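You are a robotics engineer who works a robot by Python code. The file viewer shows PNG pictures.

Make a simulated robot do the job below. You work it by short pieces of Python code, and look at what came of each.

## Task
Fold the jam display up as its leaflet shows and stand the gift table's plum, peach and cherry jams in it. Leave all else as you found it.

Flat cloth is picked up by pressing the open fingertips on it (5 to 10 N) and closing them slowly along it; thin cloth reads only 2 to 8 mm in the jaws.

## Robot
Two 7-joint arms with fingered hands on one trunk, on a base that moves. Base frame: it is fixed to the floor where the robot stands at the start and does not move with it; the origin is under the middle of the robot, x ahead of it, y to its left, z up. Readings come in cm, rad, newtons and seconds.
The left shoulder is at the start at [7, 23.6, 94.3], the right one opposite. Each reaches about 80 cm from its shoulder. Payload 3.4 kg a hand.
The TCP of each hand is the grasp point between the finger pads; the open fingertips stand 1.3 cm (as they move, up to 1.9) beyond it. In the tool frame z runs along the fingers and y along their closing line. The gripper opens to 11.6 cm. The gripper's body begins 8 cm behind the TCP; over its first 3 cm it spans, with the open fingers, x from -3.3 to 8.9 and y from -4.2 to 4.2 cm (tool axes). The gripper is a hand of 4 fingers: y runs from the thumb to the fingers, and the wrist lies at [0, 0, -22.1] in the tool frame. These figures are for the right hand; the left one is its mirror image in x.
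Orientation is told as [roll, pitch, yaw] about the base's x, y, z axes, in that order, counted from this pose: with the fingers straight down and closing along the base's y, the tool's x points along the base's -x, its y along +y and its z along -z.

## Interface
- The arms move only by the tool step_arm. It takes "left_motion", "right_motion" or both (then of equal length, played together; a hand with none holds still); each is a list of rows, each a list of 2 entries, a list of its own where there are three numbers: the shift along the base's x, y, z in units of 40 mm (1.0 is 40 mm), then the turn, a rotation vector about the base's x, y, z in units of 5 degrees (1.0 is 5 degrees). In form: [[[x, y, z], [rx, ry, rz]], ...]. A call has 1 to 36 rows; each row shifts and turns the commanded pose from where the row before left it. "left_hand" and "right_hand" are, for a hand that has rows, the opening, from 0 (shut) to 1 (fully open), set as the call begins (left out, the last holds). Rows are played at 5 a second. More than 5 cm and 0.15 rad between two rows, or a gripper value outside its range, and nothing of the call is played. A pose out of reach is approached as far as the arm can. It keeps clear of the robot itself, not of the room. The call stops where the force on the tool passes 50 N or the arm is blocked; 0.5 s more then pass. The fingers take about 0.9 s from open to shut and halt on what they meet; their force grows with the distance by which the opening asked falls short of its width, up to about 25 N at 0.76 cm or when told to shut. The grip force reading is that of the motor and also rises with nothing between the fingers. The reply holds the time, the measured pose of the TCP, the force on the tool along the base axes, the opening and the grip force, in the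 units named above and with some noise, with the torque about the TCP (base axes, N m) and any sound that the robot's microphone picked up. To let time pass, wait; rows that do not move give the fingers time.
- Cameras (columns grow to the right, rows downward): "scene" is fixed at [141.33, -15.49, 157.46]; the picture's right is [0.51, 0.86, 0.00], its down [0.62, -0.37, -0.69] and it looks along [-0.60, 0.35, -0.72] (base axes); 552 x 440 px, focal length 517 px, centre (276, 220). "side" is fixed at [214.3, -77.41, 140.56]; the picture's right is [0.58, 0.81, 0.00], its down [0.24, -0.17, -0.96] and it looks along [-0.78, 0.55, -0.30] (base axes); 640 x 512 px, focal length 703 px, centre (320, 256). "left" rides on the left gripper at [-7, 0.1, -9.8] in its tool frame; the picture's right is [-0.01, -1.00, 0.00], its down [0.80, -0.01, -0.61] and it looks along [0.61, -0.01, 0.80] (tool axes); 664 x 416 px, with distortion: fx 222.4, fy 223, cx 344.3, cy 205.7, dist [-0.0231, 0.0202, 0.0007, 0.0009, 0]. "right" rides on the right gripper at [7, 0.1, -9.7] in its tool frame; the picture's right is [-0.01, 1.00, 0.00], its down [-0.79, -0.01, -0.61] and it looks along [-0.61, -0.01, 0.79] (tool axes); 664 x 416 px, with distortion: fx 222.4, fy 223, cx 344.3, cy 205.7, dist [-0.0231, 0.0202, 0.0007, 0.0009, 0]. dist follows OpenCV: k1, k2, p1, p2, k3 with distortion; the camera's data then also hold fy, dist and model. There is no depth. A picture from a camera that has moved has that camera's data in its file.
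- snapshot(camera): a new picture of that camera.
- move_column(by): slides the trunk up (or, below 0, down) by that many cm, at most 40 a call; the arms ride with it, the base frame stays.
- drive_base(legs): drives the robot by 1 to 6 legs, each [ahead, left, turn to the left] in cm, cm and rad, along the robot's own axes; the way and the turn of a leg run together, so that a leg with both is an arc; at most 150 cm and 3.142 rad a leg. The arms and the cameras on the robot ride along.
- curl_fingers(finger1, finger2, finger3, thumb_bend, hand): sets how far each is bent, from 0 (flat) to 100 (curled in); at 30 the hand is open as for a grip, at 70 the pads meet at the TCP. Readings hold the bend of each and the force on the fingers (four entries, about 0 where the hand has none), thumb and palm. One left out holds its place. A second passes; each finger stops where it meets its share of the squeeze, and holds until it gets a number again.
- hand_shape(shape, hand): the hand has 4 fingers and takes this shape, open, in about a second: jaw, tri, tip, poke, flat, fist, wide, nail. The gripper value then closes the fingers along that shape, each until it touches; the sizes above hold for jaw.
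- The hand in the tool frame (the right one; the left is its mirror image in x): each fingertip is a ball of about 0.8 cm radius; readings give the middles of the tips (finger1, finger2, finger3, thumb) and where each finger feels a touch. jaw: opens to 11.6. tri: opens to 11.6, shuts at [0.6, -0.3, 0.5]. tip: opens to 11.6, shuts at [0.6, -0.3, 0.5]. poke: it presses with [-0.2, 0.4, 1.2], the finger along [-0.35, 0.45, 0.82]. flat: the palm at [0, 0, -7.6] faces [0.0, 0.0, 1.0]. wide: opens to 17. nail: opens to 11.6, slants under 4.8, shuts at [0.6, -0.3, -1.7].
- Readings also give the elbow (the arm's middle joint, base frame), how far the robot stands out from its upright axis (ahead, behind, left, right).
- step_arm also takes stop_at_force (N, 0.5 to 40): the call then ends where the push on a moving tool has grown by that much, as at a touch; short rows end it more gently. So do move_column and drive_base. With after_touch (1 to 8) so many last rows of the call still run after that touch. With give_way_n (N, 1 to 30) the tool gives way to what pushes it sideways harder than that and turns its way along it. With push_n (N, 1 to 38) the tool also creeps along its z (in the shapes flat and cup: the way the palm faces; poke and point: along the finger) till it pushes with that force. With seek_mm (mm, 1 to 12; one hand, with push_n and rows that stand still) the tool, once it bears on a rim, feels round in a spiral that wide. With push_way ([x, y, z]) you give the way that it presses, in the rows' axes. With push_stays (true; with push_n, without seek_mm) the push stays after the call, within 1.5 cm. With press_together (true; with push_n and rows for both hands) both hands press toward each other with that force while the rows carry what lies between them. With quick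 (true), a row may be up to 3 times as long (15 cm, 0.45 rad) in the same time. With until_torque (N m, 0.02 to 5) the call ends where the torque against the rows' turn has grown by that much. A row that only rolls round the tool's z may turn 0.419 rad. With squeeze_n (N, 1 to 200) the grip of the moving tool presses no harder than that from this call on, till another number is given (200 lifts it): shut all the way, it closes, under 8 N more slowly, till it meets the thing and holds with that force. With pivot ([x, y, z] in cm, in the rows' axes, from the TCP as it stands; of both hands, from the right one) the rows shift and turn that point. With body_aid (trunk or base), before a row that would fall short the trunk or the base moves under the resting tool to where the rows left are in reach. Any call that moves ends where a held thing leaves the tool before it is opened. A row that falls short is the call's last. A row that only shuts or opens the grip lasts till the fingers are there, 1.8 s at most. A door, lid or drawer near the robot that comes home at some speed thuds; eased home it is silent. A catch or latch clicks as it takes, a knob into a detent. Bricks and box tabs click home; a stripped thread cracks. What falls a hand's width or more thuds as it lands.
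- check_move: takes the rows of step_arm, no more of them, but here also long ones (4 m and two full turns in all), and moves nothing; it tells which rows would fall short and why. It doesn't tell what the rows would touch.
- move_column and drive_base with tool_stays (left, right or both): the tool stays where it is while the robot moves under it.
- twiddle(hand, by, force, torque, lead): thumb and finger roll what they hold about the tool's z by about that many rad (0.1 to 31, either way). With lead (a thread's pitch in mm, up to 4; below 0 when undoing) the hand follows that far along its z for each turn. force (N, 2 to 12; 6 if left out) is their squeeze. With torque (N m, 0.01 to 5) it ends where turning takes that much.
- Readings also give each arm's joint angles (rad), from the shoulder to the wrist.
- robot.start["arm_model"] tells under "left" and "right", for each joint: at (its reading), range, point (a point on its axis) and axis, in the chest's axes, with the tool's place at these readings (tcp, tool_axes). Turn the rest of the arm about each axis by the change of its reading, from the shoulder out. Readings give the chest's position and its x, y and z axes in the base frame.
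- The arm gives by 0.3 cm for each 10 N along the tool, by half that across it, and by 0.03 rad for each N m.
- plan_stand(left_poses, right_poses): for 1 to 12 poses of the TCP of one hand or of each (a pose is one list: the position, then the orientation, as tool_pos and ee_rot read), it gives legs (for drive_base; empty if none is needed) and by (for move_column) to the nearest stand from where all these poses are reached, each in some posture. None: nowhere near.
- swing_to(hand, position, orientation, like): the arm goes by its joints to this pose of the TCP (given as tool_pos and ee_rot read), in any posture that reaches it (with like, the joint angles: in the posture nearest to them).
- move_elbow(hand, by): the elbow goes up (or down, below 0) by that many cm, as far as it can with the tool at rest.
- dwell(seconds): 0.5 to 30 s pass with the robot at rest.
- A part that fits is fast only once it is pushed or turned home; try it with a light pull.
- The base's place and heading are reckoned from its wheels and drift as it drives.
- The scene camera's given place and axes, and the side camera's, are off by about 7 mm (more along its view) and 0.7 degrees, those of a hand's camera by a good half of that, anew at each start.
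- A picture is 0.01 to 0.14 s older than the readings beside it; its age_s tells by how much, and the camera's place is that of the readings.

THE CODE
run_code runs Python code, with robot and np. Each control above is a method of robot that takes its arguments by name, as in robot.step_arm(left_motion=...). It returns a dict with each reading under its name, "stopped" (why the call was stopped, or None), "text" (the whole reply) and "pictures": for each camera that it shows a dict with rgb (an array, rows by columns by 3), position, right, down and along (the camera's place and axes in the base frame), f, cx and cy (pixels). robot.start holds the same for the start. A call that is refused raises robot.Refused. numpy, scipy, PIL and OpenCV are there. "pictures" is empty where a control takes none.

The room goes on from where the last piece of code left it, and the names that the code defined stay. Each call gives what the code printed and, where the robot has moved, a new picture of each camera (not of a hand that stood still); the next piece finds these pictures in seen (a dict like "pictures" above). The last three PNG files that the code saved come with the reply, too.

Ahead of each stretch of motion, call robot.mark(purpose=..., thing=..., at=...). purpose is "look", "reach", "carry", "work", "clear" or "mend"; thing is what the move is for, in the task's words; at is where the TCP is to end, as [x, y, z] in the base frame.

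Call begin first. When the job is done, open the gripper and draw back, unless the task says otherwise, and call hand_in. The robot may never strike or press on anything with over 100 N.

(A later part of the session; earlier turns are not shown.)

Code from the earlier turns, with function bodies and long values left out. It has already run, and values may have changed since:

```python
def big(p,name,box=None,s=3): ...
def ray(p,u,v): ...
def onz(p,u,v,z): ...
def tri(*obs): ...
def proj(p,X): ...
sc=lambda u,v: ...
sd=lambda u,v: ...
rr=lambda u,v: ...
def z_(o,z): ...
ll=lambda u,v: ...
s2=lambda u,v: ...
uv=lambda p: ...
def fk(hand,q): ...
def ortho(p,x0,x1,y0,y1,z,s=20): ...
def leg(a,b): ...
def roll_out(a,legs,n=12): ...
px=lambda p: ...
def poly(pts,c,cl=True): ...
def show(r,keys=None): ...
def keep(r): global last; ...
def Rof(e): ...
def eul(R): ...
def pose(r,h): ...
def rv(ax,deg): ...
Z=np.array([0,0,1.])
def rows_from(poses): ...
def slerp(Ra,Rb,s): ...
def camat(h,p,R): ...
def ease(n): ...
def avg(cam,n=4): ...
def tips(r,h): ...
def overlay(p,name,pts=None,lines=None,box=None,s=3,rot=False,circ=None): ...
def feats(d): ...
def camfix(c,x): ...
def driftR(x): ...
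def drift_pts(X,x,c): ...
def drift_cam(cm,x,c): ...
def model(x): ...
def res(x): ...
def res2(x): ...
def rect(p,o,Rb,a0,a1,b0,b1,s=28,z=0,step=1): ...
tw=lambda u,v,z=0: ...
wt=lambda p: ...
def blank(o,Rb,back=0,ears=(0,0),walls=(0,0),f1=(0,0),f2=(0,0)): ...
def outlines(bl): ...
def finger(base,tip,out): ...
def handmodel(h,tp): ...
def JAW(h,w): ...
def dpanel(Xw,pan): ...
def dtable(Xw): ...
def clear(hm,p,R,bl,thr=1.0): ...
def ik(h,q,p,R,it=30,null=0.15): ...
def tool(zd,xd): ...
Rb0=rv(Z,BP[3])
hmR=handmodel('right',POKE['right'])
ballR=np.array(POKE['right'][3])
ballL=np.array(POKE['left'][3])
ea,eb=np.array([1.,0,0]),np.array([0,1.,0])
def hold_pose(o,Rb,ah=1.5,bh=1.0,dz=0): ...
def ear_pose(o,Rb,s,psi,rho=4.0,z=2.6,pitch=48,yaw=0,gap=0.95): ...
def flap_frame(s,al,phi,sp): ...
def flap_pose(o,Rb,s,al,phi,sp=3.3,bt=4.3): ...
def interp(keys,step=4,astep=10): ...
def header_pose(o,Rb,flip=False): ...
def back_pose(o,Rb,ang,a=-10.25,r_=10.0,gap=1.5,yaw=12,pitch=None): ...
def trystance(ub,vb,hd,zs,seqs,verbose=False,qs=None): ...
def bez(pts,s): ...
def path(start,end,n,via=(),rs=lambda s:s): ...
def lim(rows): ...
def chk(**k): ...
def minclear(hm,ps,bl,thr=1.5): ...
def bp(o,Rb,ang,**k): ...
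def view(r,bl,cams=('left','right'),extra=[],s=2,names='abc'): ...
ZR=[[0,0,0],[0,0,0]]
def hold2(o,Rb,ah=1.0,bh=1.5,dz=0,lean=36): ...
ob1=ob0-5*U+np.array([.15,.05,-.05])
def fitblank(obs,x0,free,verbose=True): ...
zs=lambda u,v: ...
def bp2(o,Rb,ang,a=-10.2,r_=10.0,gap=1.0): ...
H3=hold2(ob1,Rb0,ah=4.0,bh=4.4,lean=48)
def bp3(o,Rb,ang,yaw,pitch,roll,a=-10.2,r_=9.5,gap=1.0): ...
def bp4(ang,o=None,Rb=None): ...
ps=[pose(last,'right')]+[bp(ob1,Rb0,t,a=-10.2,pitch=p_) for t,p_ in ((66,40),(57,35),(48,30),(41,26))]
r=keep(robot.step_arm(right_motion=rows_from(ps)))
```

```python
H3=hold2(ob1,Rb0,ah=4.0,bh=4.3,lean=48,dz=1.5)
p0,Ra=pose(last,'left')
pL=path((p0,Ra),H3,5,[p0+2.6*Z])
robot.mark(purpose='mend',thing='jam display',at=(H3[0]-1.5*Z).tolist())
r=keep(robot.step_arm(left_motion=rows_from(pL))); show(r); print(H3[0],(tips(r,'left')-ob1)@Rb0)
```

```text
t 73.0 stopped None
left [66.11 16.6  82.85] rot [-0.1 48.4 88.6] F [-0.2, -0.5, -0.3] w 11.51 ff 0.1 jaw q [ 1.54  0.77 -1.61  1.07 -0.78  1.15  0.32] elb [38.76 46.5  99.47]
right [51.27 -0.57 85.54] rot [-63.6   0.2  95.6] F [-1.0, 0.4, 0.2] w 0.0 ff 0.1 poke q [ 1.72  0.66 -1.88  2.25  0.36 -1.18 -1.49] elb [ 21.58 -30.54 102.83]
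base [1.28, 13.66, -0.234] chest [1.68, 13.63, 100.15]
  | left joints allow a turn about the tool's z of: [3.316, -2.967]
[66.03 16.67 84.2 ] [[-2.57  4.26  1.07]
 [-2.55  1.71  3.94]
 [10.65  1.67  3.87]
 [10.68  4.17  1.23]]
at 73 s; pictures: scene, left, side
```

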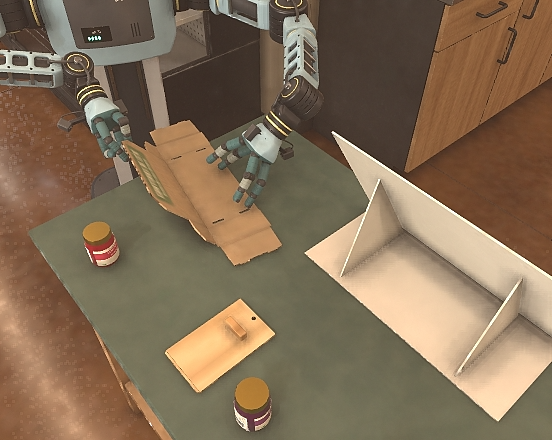

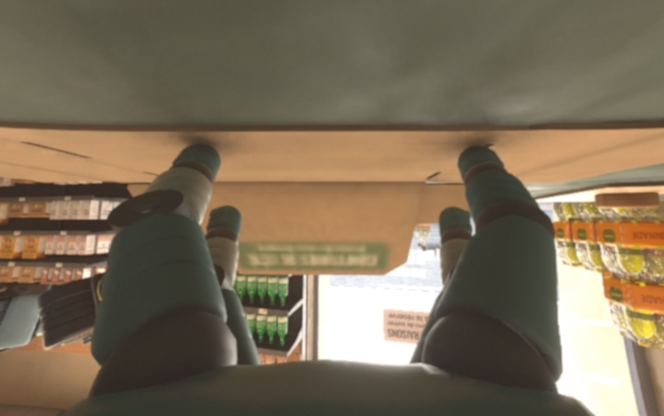

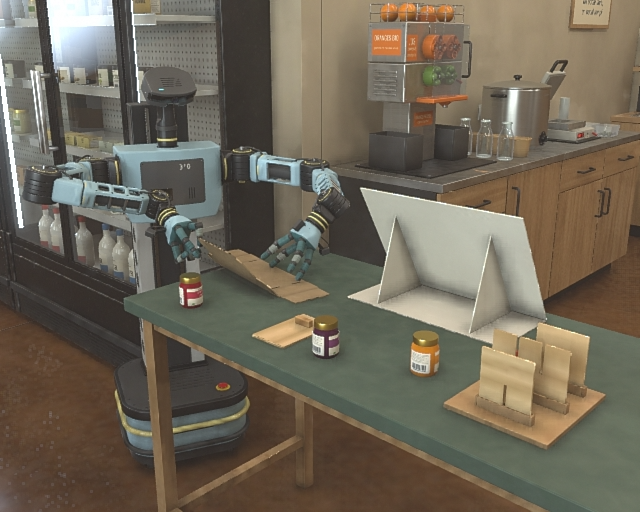

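```python
r=keep(robot.step_arm(left_motion=[ZR]*5,push_n=18,push_way=[0,0,-1],push_stays=True)); show(r)
ps=[pose(last,'right')]+[bp(ob1,Rb0,t,a=-10.2,pitch=p_) for t,p_ in ((49,30),(59,36),(70,41))]+[bp4(t) for t in (82,94,106,117,126,133,138)]
print(lim(rows_from(ps)))
robot.mark(purpose='work',thing='jam display back panel',at=ps[-1][0].tolist())
r=keep(robot.step_arm(right_motion=rows_from(ps)+[ZR]*3)); show(r); print(r['right_finger forces'],r.get('right_touch'),r.get('right_mean force'),r['left_finger forces'])
view(r,blank(ob1,Rb0,139),cams=('scene','right'))
```

```text
t 74.2 stopped None
left [66.   16.63 82.64] rot [ 1.1 48.5 89.7] F [3.8, 0.7, 18.1] w 11.62 ff 0.0 jaw q [ 1.53  0.75 -1.6   1.05 -0.77  1.16  0.32] elb [38.93 46.04 99.48]
right [51.18 -0.57 85.54] rot [-63.7   0.2  95.5] F [-0.1, 0.3, 0.1] w 0.0 ff 0.0 poke q [ 1.72  0.66 -1.88  2.24  0.36 -1.17 -1.49] elb [ 21.58 -30.54 102.83]
base [1.28, 13.66, -0.234] chest [1.49, 13.63, 100.14]
  | left joints allow a turn about the tool's z of: [3.316, -2.967]
(np.float64(2.37), np.float64(6.15))
t 76.9 stopped None
left [65.98 16.61 82.67] rot [ 0.2 48.4 88.9] F [2.7, 0.3, 16.7] w 11.59 ff 0.0 jaw q [ 1.53  0.75 -1.6   1.05 -0.77  1.16  0.31] elb [38.79 45.89 99.17]
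right [51.74 13.9  87.49] rot [-38.7   0.1  95.1] F [-1.9, -2.5, 2.3] w 0.0 ff 0.0 poke q [ 1.8   0.07 -1.63  1.68  1.13 -1.33 -1.77] elb [ 28.63 -16.44 106.32]
base [1.27, 13.66, -0.234] chest [1.43, 13.52, 100.24]
  | right joints allow a turn about the tool's z of: [5.411, -1.222]
[0.0, 0.0, 0.0, 0.0, 4.0, 0.1] [None, None, None, [-0.63, -0.23, 1.19]] [-1.36, -2.64, 3.12] [10.9, 0.0, 0.0, 0.1, 6.5, 0.0]
at 77 s; pictures: scene, right, side, a.png, b.png
```

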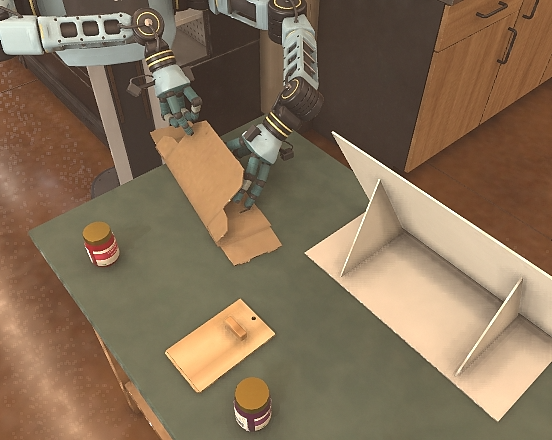

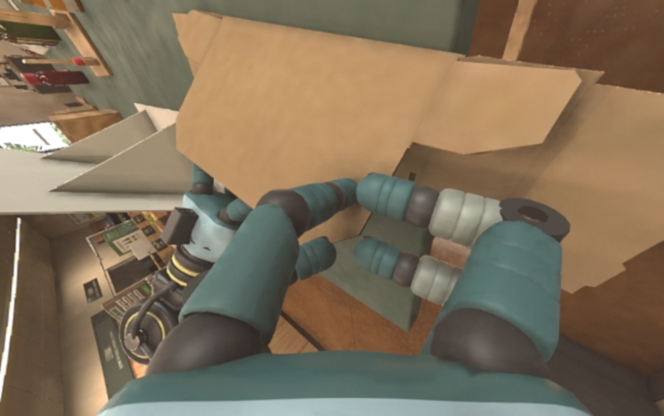

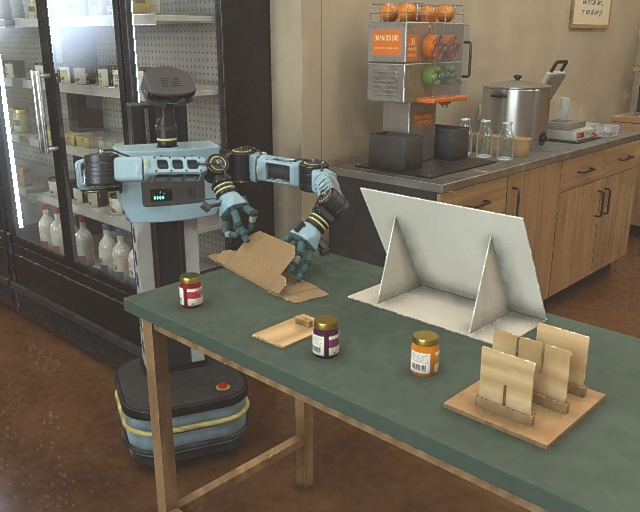

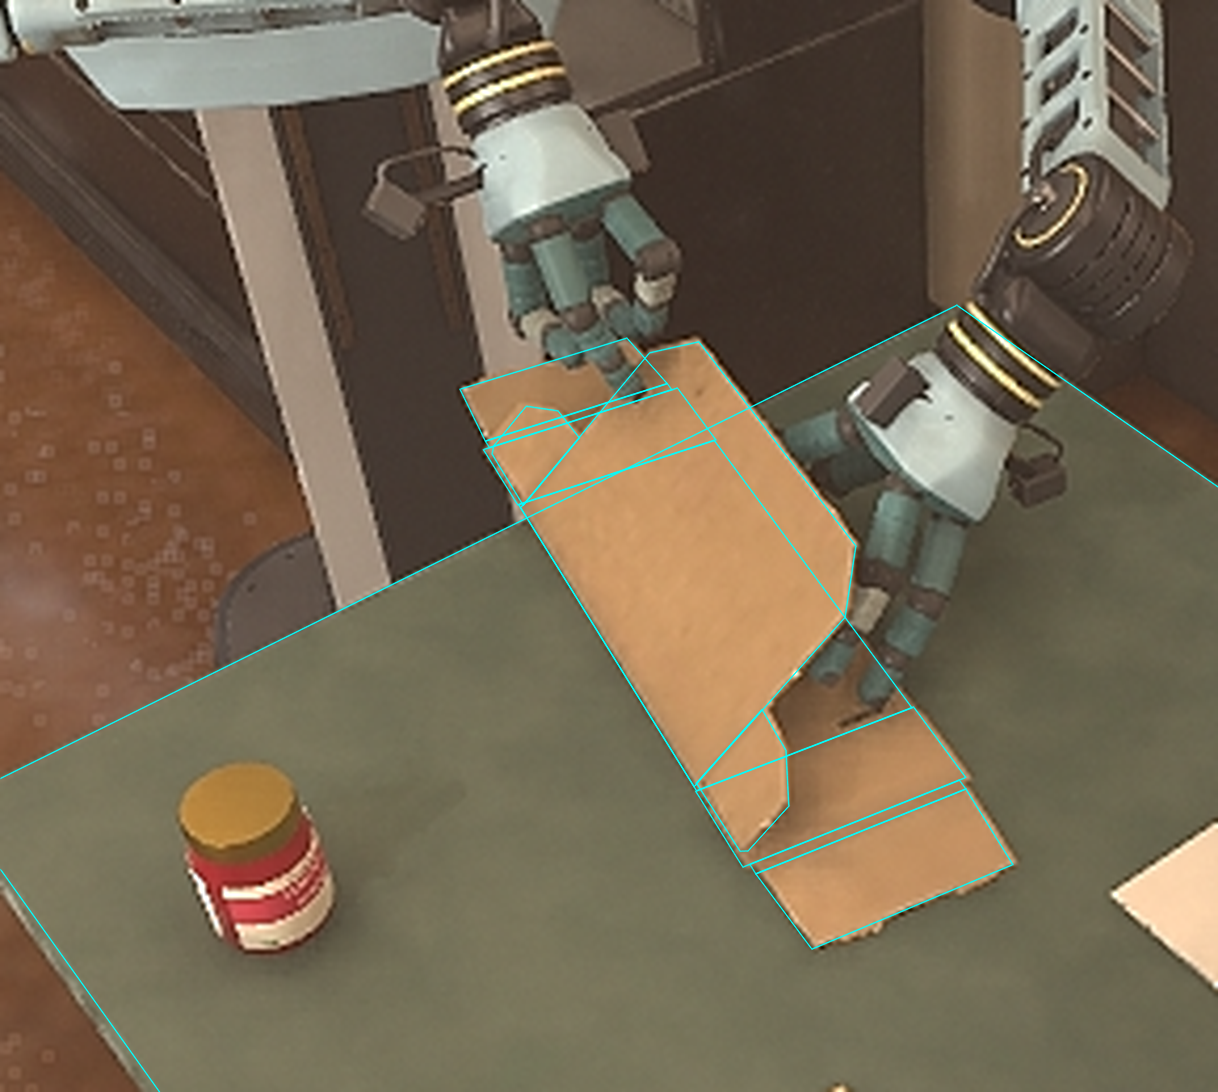

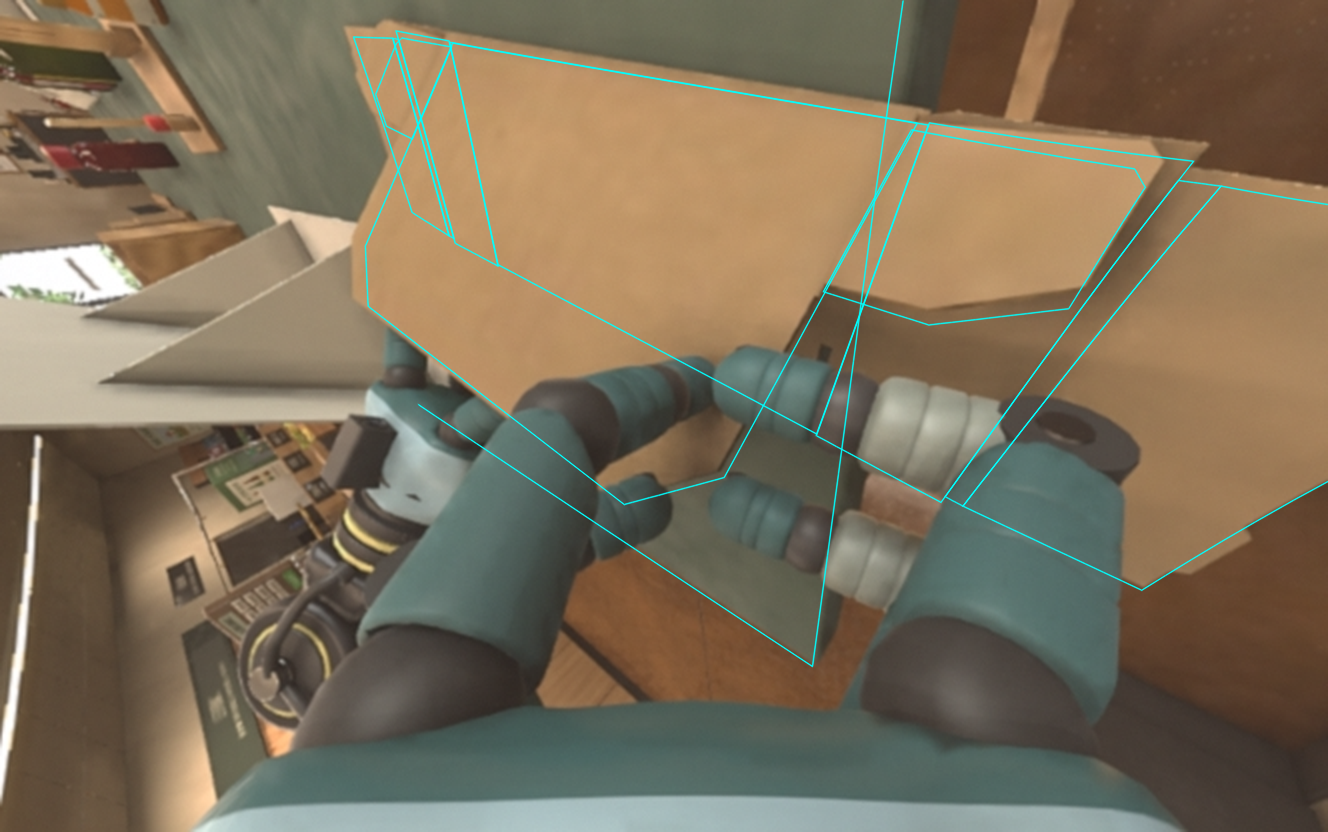

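```python
r=keep(robot.dwell(seconds=1)); print(r['right_mean force'],r['right_finger forces'],r['left_finger forces'],r['right_tool_pos'])
n_=Rb0@rv(ea,-139)@np.array([0,0,1.]); print(n_)
r=keep(robot.step_arm(right_motion=[[(n_*0.25/4).tolist(),[0,0,0]]]+[ZR]*5)); print(r['right_mean force'],r['right_finger forces'],r['left_finger forces'],r['right_tool_pos'],r['stopped'])
print([l for l in r['text'].split('\n') if 'sound' in l or 'heard' in l])
```

```text
[-1.83, -3.57, 2.72] [0.1, 0.0, 0.0, 0.0, 4.1, 0.1] [12.7, 0.1, 0.1, 0.0, 5.0, 0.1] [51.75, 13.93, 87.49]
[ 0.01  0.66 -0.75]
[-0.28, -3.23, 3.71] [0.0, 0.0, 0.0, 0.0, 5.5, 0.1] [11.6, 0.1, 0.0, 0.0, 6.2, 0.0] [51.84, 14.07, 87.36] None
[]
at 79 s; pictures: scene, side
```

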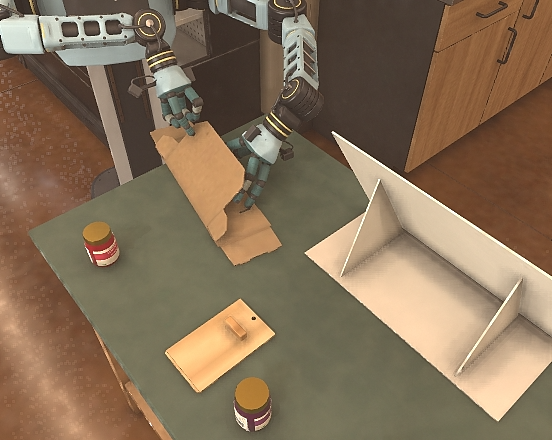

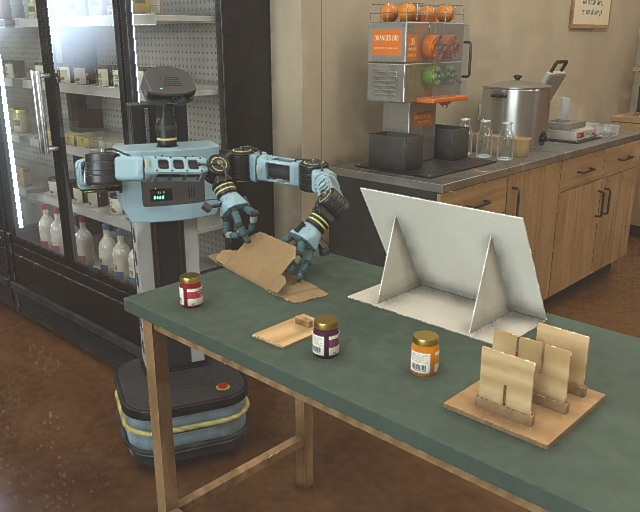

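```python
ps=[pose(last,'right')]+[bp4(t) for t in (133,123,111,98,85,74)]+[bp(ob1,Rb0,t,a=-10.2,pitch=p_) for t,p_ in ((63,41),(55,40))]
robot.mark(purpose='work',thing='jam display back panel',at=ps[-1][0].tolist())
r=keep(robot.step_arm(right_motion=rows_from(ps))); show(r); print(r['right_finger forces'],r.get('right_touch'))
view(r,blank(ob1,Rb0,70),cams=('scene','right'))
```

```text
t 81.6 stopped None
left [65.91 16.62 82.73] rot [ 0.4 48.4 89. ] F [2.1, 0.0, 18.3] w 11.6 ff 0.1 jaw q [ 1.54  0.76 -1.6   1.05 -0.77  1.16  0.31] elb [39.11 46.11 99.09]
right [50.87  1.02 87.62] rot [-49.6  -0.2  93.9] F [-0.4, -0.4, 0.2] w 0.0 ff 0.0 poke q [ 1.84  0.55 -1.75  2.12  0.87 -1.21 -1.68] elb [ 23.08 -28.01 106.07]
base [1.28, 13.66, -0.234] chest [1.43, 13.55, 100.12]
  | right joints allow a turn about the tool's z of: [5.934, -2.094]
[0.0, 0.1, 0.6, 0.0, 0.0, 0.0] [None, None, [-1.35, -1.14, -1.3], None]
at 82 s; pictures: scene, right, side, a.png, b.png
```

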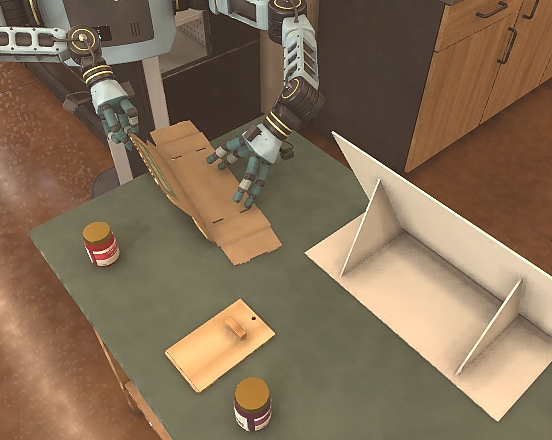

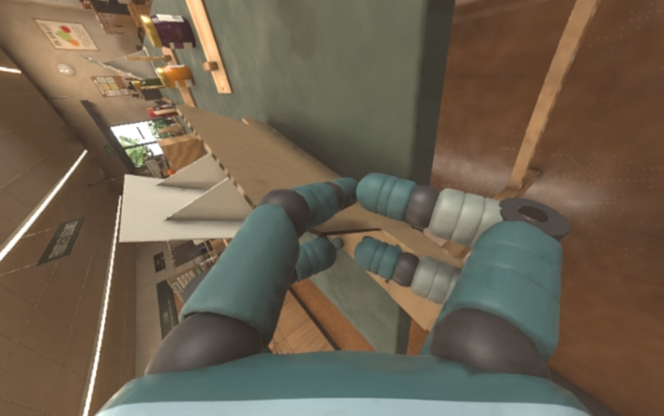

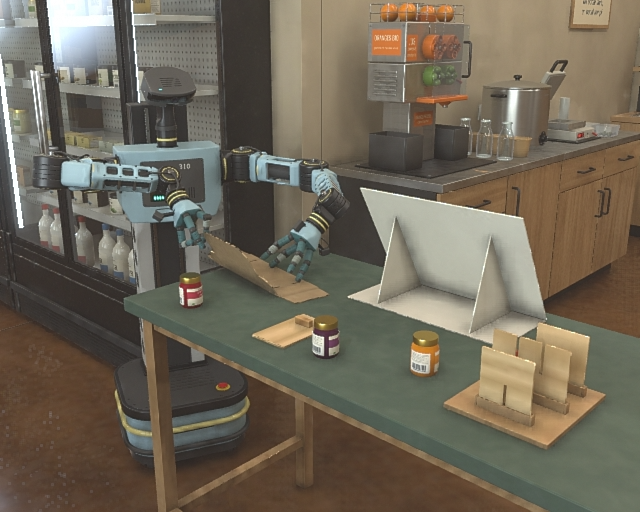

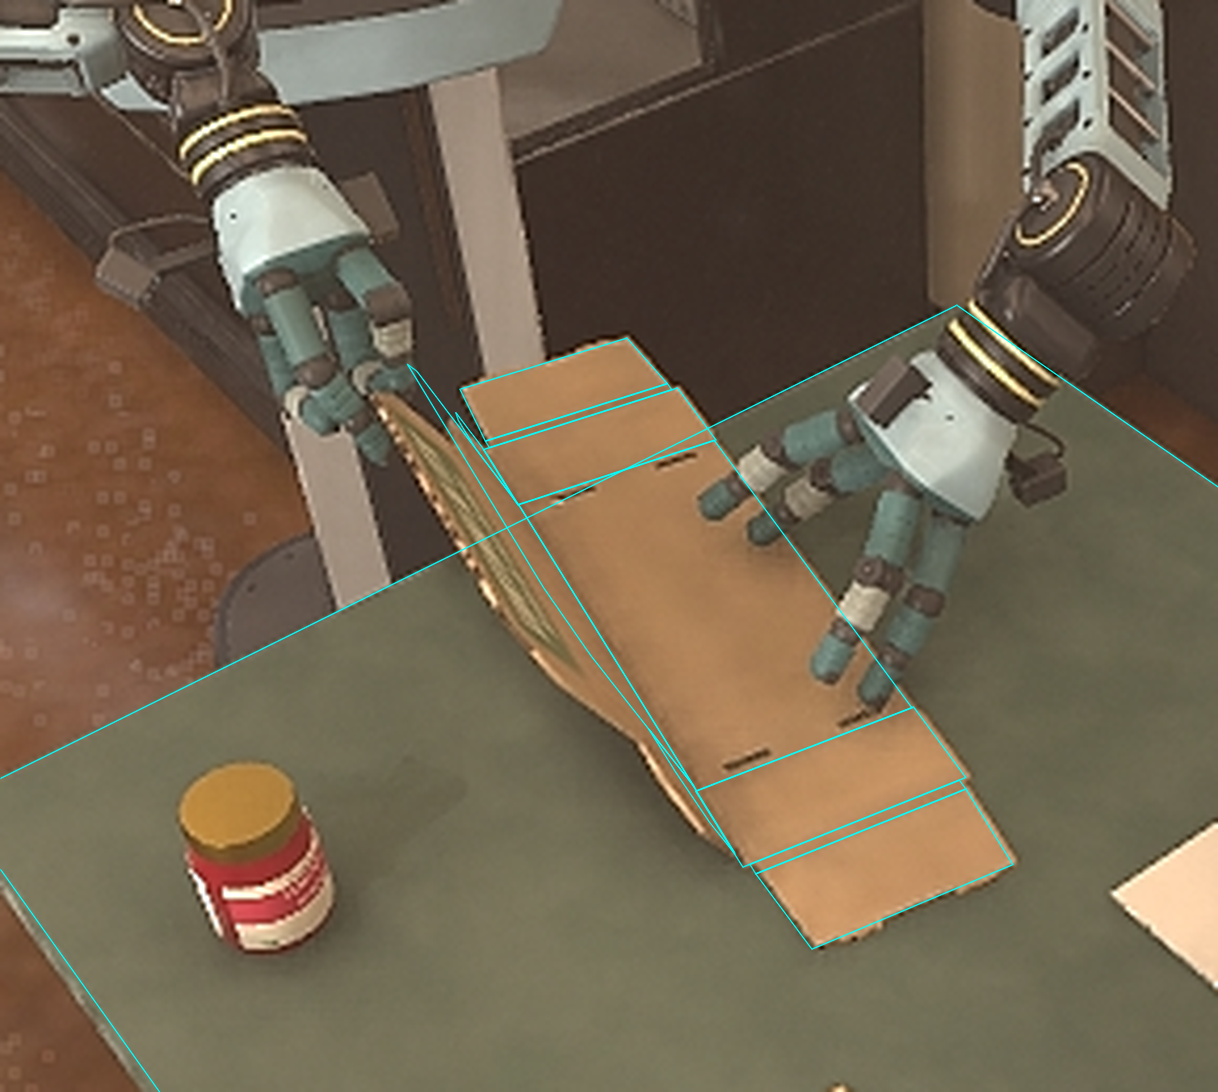

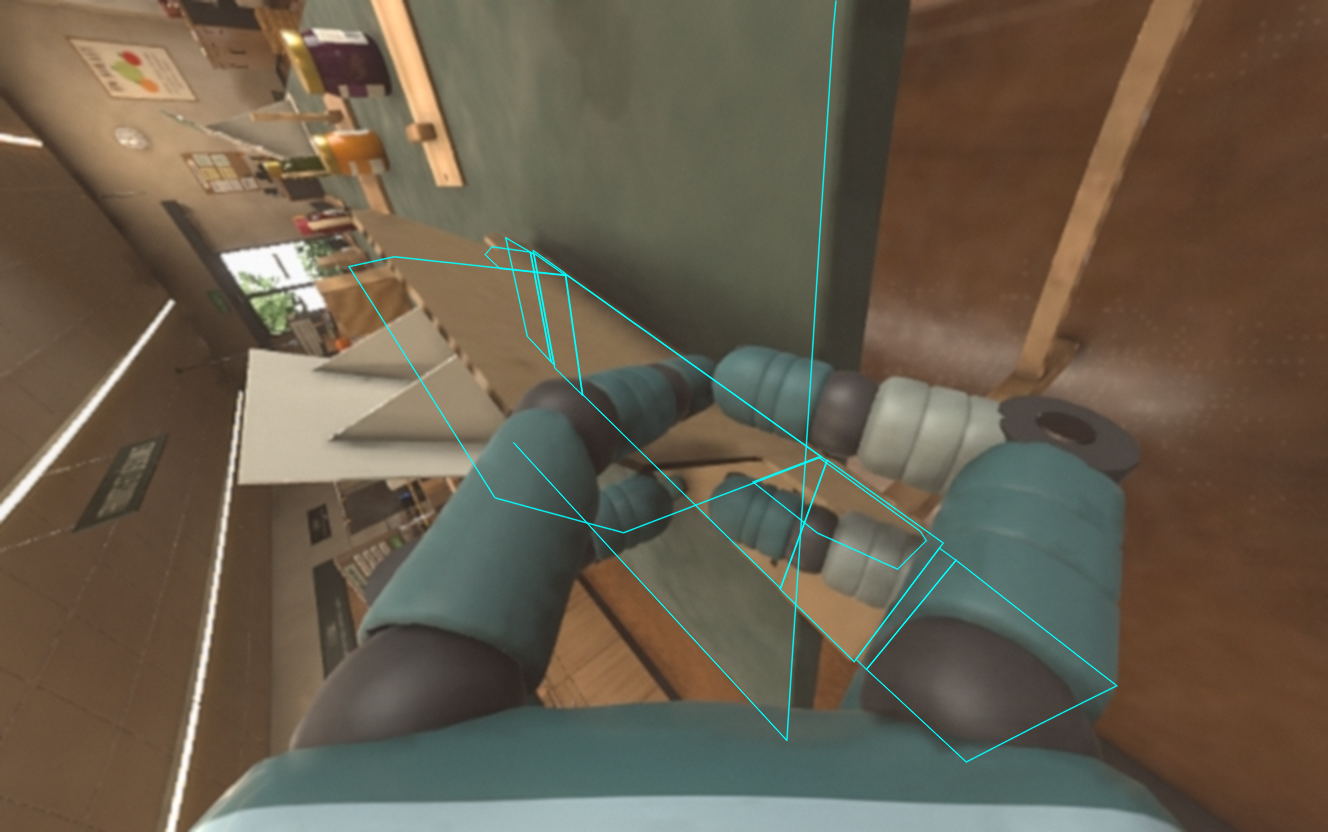

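```python
p0,Ra=pose(last,'right')
ps=[(p0,Ra)]+[(p0+Rb0@np.array([-k,.1*k,-.15*k]),Ra) for k in (.6,1.6,2.6,3.2)]
robot.mark(purpose='reach',thing='jam display ear',at=ps[-1][0].tolist())
r=keep(robot.step_arm(right_motion=rows_from(ps))); show(r); print(r['right_finger forces'],r.get('right_touch'))
view(r,blank(ob1,Rb0,70),cams=('scene','right','side'))
```

```text
t 83.7 stopped None
left [65.9  16.61 82.71] rot [ 0.6 48.4 89.1] F [1.2, 0.2, 17.3] w 11.6 ff 0.0 jaw q [ 1.54  0.75 -1.6   1.05 -0.77  1.16  0.31] elb [39.11 46.11 99.09]
right [47.72  1.38 87.39] rot [-49.6  -0.2  93.9] F [0.0, 0.1, 0.2] w 0.0 ff 0.2 poke q [ 1.84  0.58 -1.75  2.24  0.85 -1.28 -1.61] elb [ 22.28 -28.94 106.14]
base [1.28, 13.66, -0.234] chest [1.43, 13.54, 100.11]
  | right joints allow a turn about the tool's z of: [5.76, -2.443]
[0.0, 0.1, 0.0, 0.0, 0.0, 0.0] None
at 84 s; pictures: scene, right, side, a.png, b.png, c.png
```

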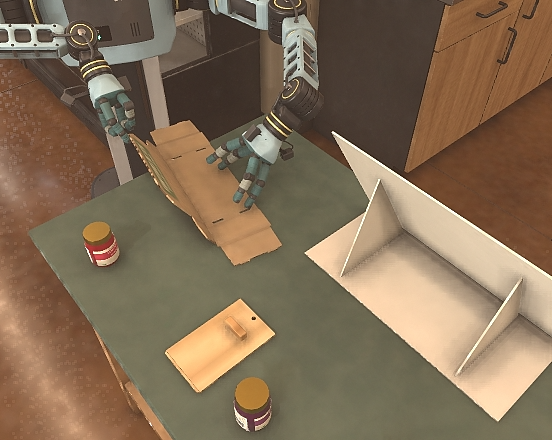

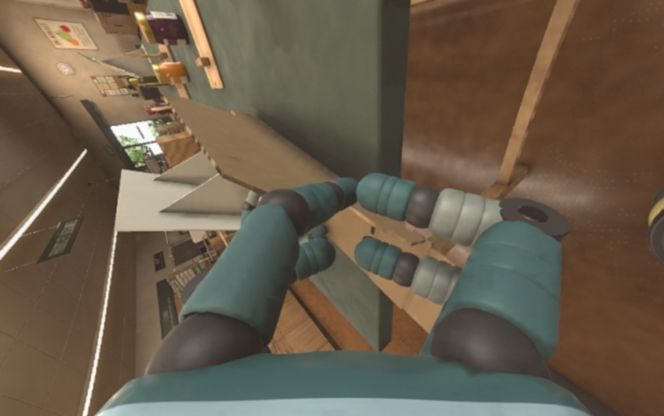

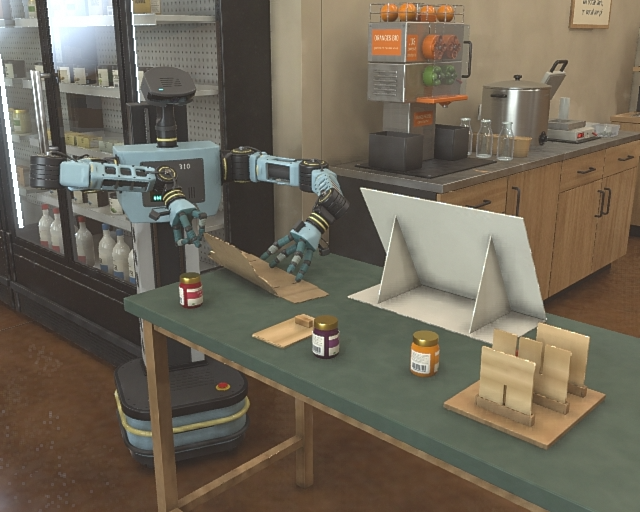

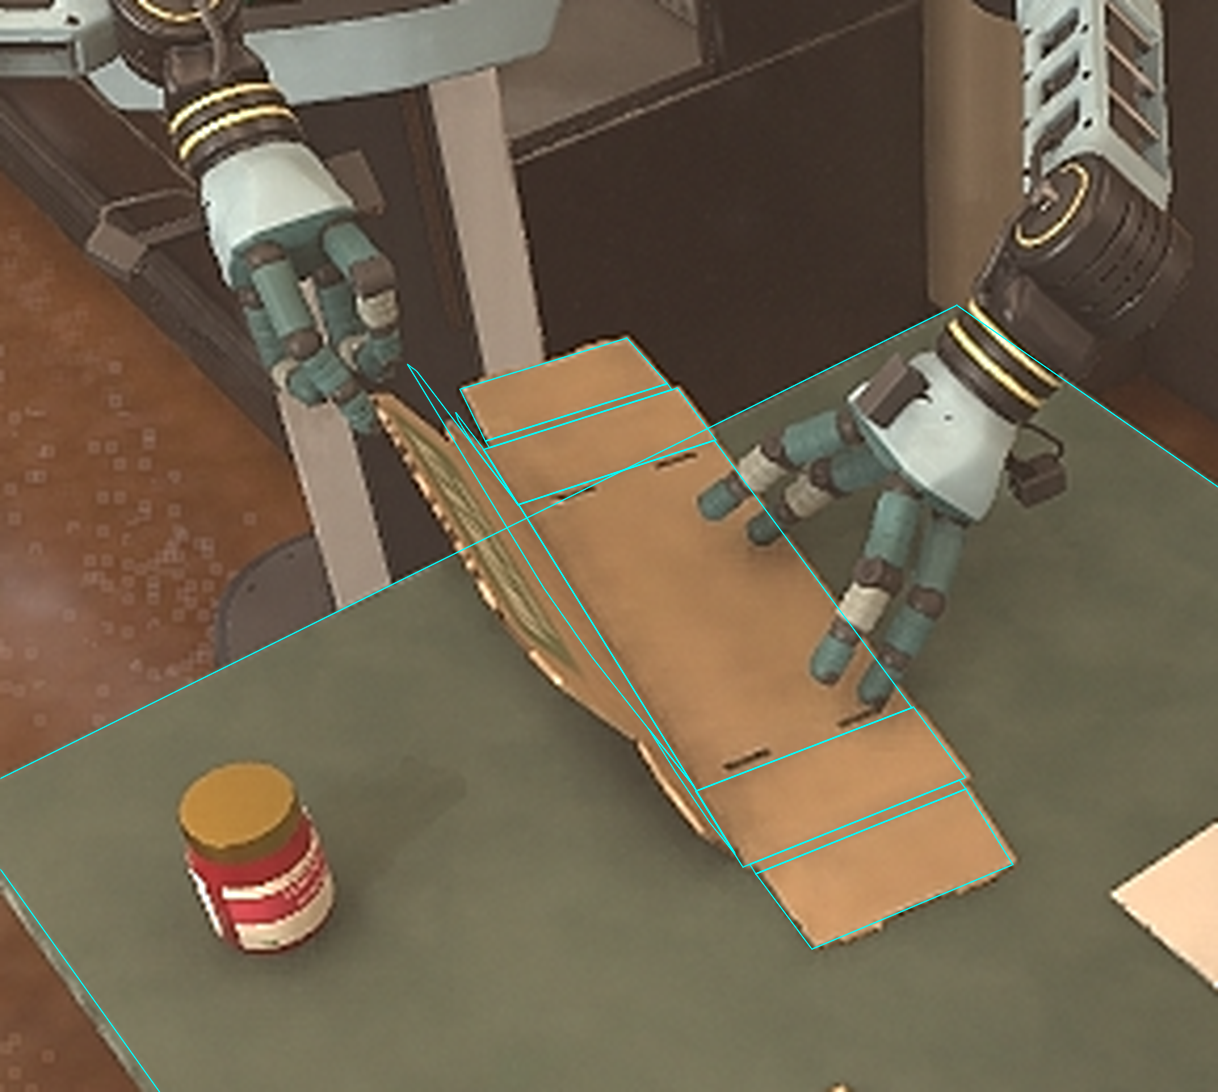

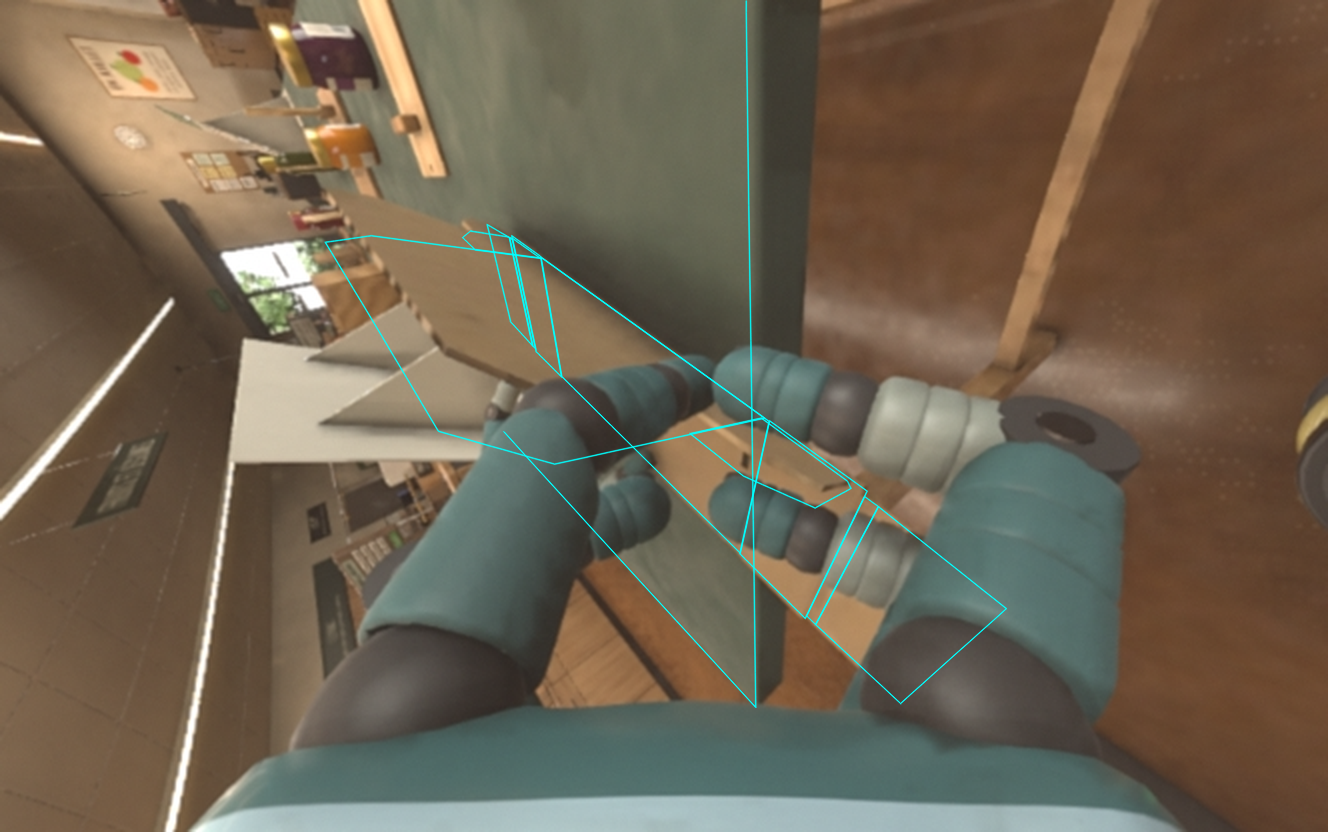

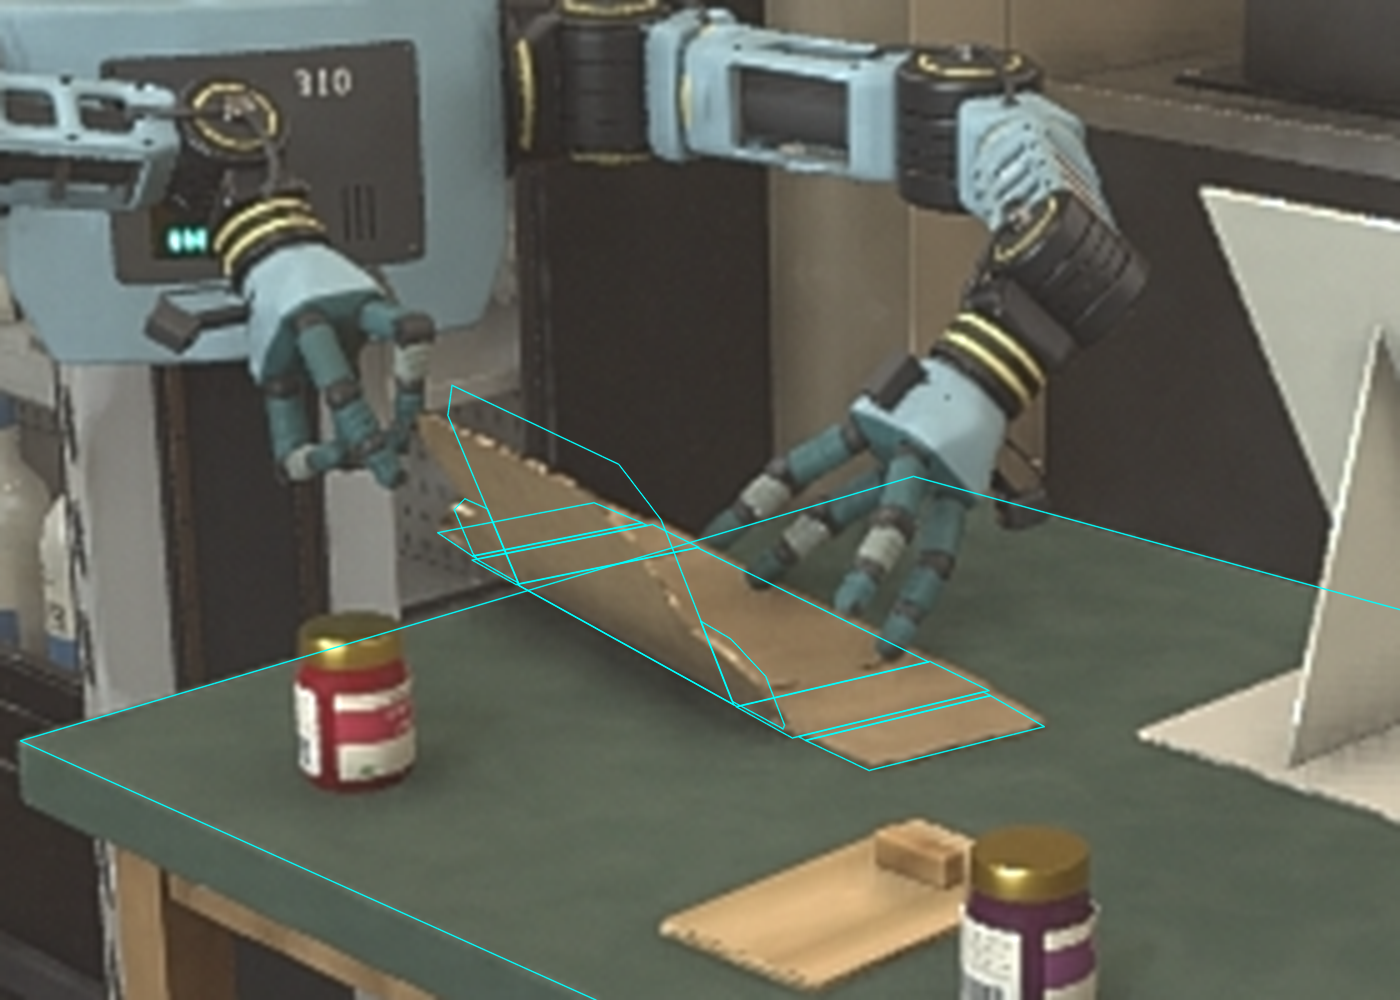

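```python
def ear2(o,Rb,s,psi,th=62,rho=3.9,r_=2.4,pitch=52,yaw=0,gap=0.95,lean=None,h=None):
    h=h or ('right' if s<0 else 'left')
    Rk=Rb@rv(ea,90-th)   # upright frame, tilted back
    d=np.array([s*np.cos(np.radians(psi)),np.sin(np.radians(psi)),0]); n=np.array([s*np.sin(np.radians(psi)),-np.cos(np.radians(psi)),0])
    ball=o+Rb@np.array([s*11.5,-5.75,0])+Rk@(np.array([0,0,r_])+rho*d+gap*n)
    zd=np.array([-s*np.cos(np.radians(pitch)),0,-np.sin(np.radians(pitch))])
    R=Rb@rv(ea,(90-th) if lean is None else lean)@rv(Z,s*yaw)@tool(zd,[0,-1 if h=='right' else 1,0])
    return ball-R@(ballR if h=='right' else ballL),R
def thb(psi): return np.interp(psi,[0,20,50,90,130],[61,72,68,61,56])
def earR(psi,**k): return ear2(ob1,Rb0,-1,psi,th=thb(psi),lean=np.interp(psi,[0,60,130],[26,20,12]),**k)
for psi in (0,20,45,70,90,110,130):
    print(psi,clear(hmR,*earR(psi),blank(ob1,Rb0,thb(psi),(psi,0)),.9),(earR(psi)[0]-ob1)@Rb0)
E0=earR(0,gap=2.0)
pa=path(pose(last,'right'),E0,7,[E0[0]+Rb0@np.array([-.5,-3.0,3.5])])
print(minclear(hmR,pa,blank(ob1,Rb0,60),1.0),lim(rows_from(pa)))
pe=[earR(t) for t in (0,12,26,42,58,74,90,104,116,126)]
chk(right_motion=rows_from(pa+pe))
```

```text
0 {'f3:ear0': 0.73, 'th:ear0': 0.05} [-15.82  -7.81   2.09]
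20 {'f3:ear0': 0.76, 'th:ear0': 0.05} [-15.91  -6.12   2.87]
45 {'f3:ear0': 0.88, 'th:ear0': 0.05} [-15.35  -4.71   3.45]
70 {'th:ear0': 0.03} [-14.15  -3.78   4.06]
90 {'th:ear0': 0.0} [-12.87  -3.49   4.44]
110 {'th:ear0': 0.05} [-11.48  -3.57   4.58]
130 {'th:ear0': 0.05} [-10.15  -4.06   4.45]
{'f2:ear0': (0.5, 7), 'f3:ear0': (0.19, 7)} (np.float64(1.29), np.float64(5.01))
every row is in reach
right fingertips at the last pose, as now bent (base frame): [[49.3, 7.6, 85.0], [49.3, 11.3, 85.8], [51.3, 10.9, 87.3], [51.8, 9.6, 83.9]]
at 84 s; pictures: scene, side
```

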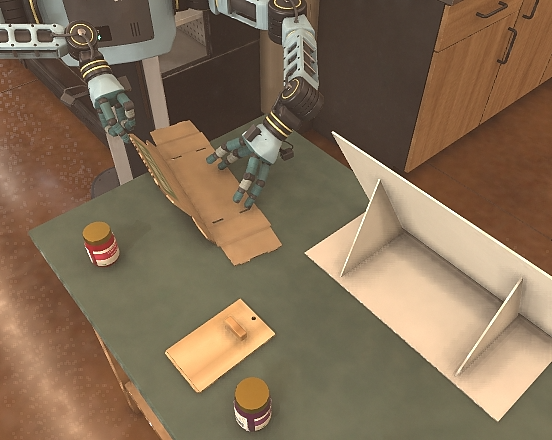

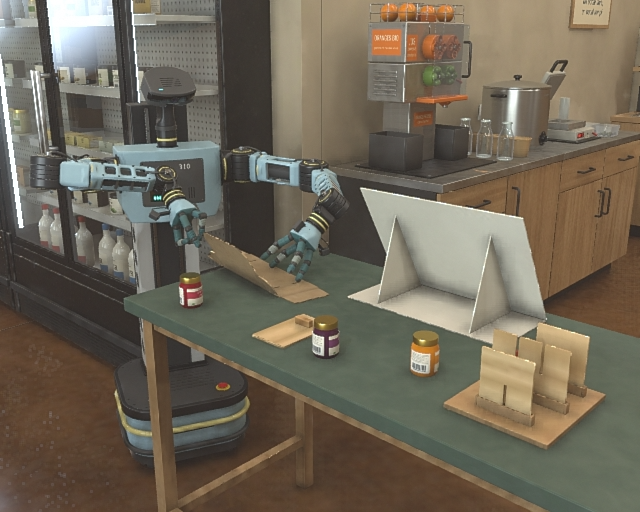

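```python
def earR(psi,**k): return ear2(ob1,Rb0,-1,psi,th=thb(psi),lean=np.interp(psi,[0,60,130],[26,20,12]),r_=2.6,**k)
E0=earR(0,gap=1.8)
pa=path(pose(last,'right'),E0,6,[E0[0]+Rb0@np.array([-.8,-3.0,3.5])])
pe=[earR(t) for t in (0,10,22,38,54,70)]
robot.mark(purpose='work',thing='jam display ear',at=pe[-1][0].tolist())
r=keep(robot.step_arm(right_motion=rows_from(pa+pe))); show(r); print(r['right_finger forces'],r.get('right_touch'),r['left_finger forces'])
view(r,blank(ob1,Rb0,65,(70,0)),cams=('scene','right','left'))
```

```text
t 86.7 stopped None
left [65.92 16.58 82.69] rot [ 0.6 48.4 89. ] F [3.1, 0.2, 16.9] w 11.46 ff 0.1 jaw q [ 1.54  0.75 -1.6   1.05 -0.77  1.16  0.31] elb [39.11 46.11 99.09]
right [47.69  9.76 84.15] rot [-38.3 -18.8  89.2] F [0.3, 0.0, -0.4] w 0.0 ff 0.1 poke q [ 1.69  0.4  -1.66  2.05  0.97 -1.15 -1.43] elb [ 25.72 -24.98 102.61]
base [1.28, 13.66, -0.234] chest [1.46, 13.53, 100.11]
  | right joints allow a turn about the tool's z of: [5.411, -3.142]
[0.0, 0.0, 0.1, 0.0, 1.0, 0.0] [None, None, None, [-0.66, -0.2, 1.35]] [12.6, 0.0, 0.1, 0.0, 5.6, 0.0]
at 87 s; pictures: scene, right, side, a.png, b.png, c.png
```

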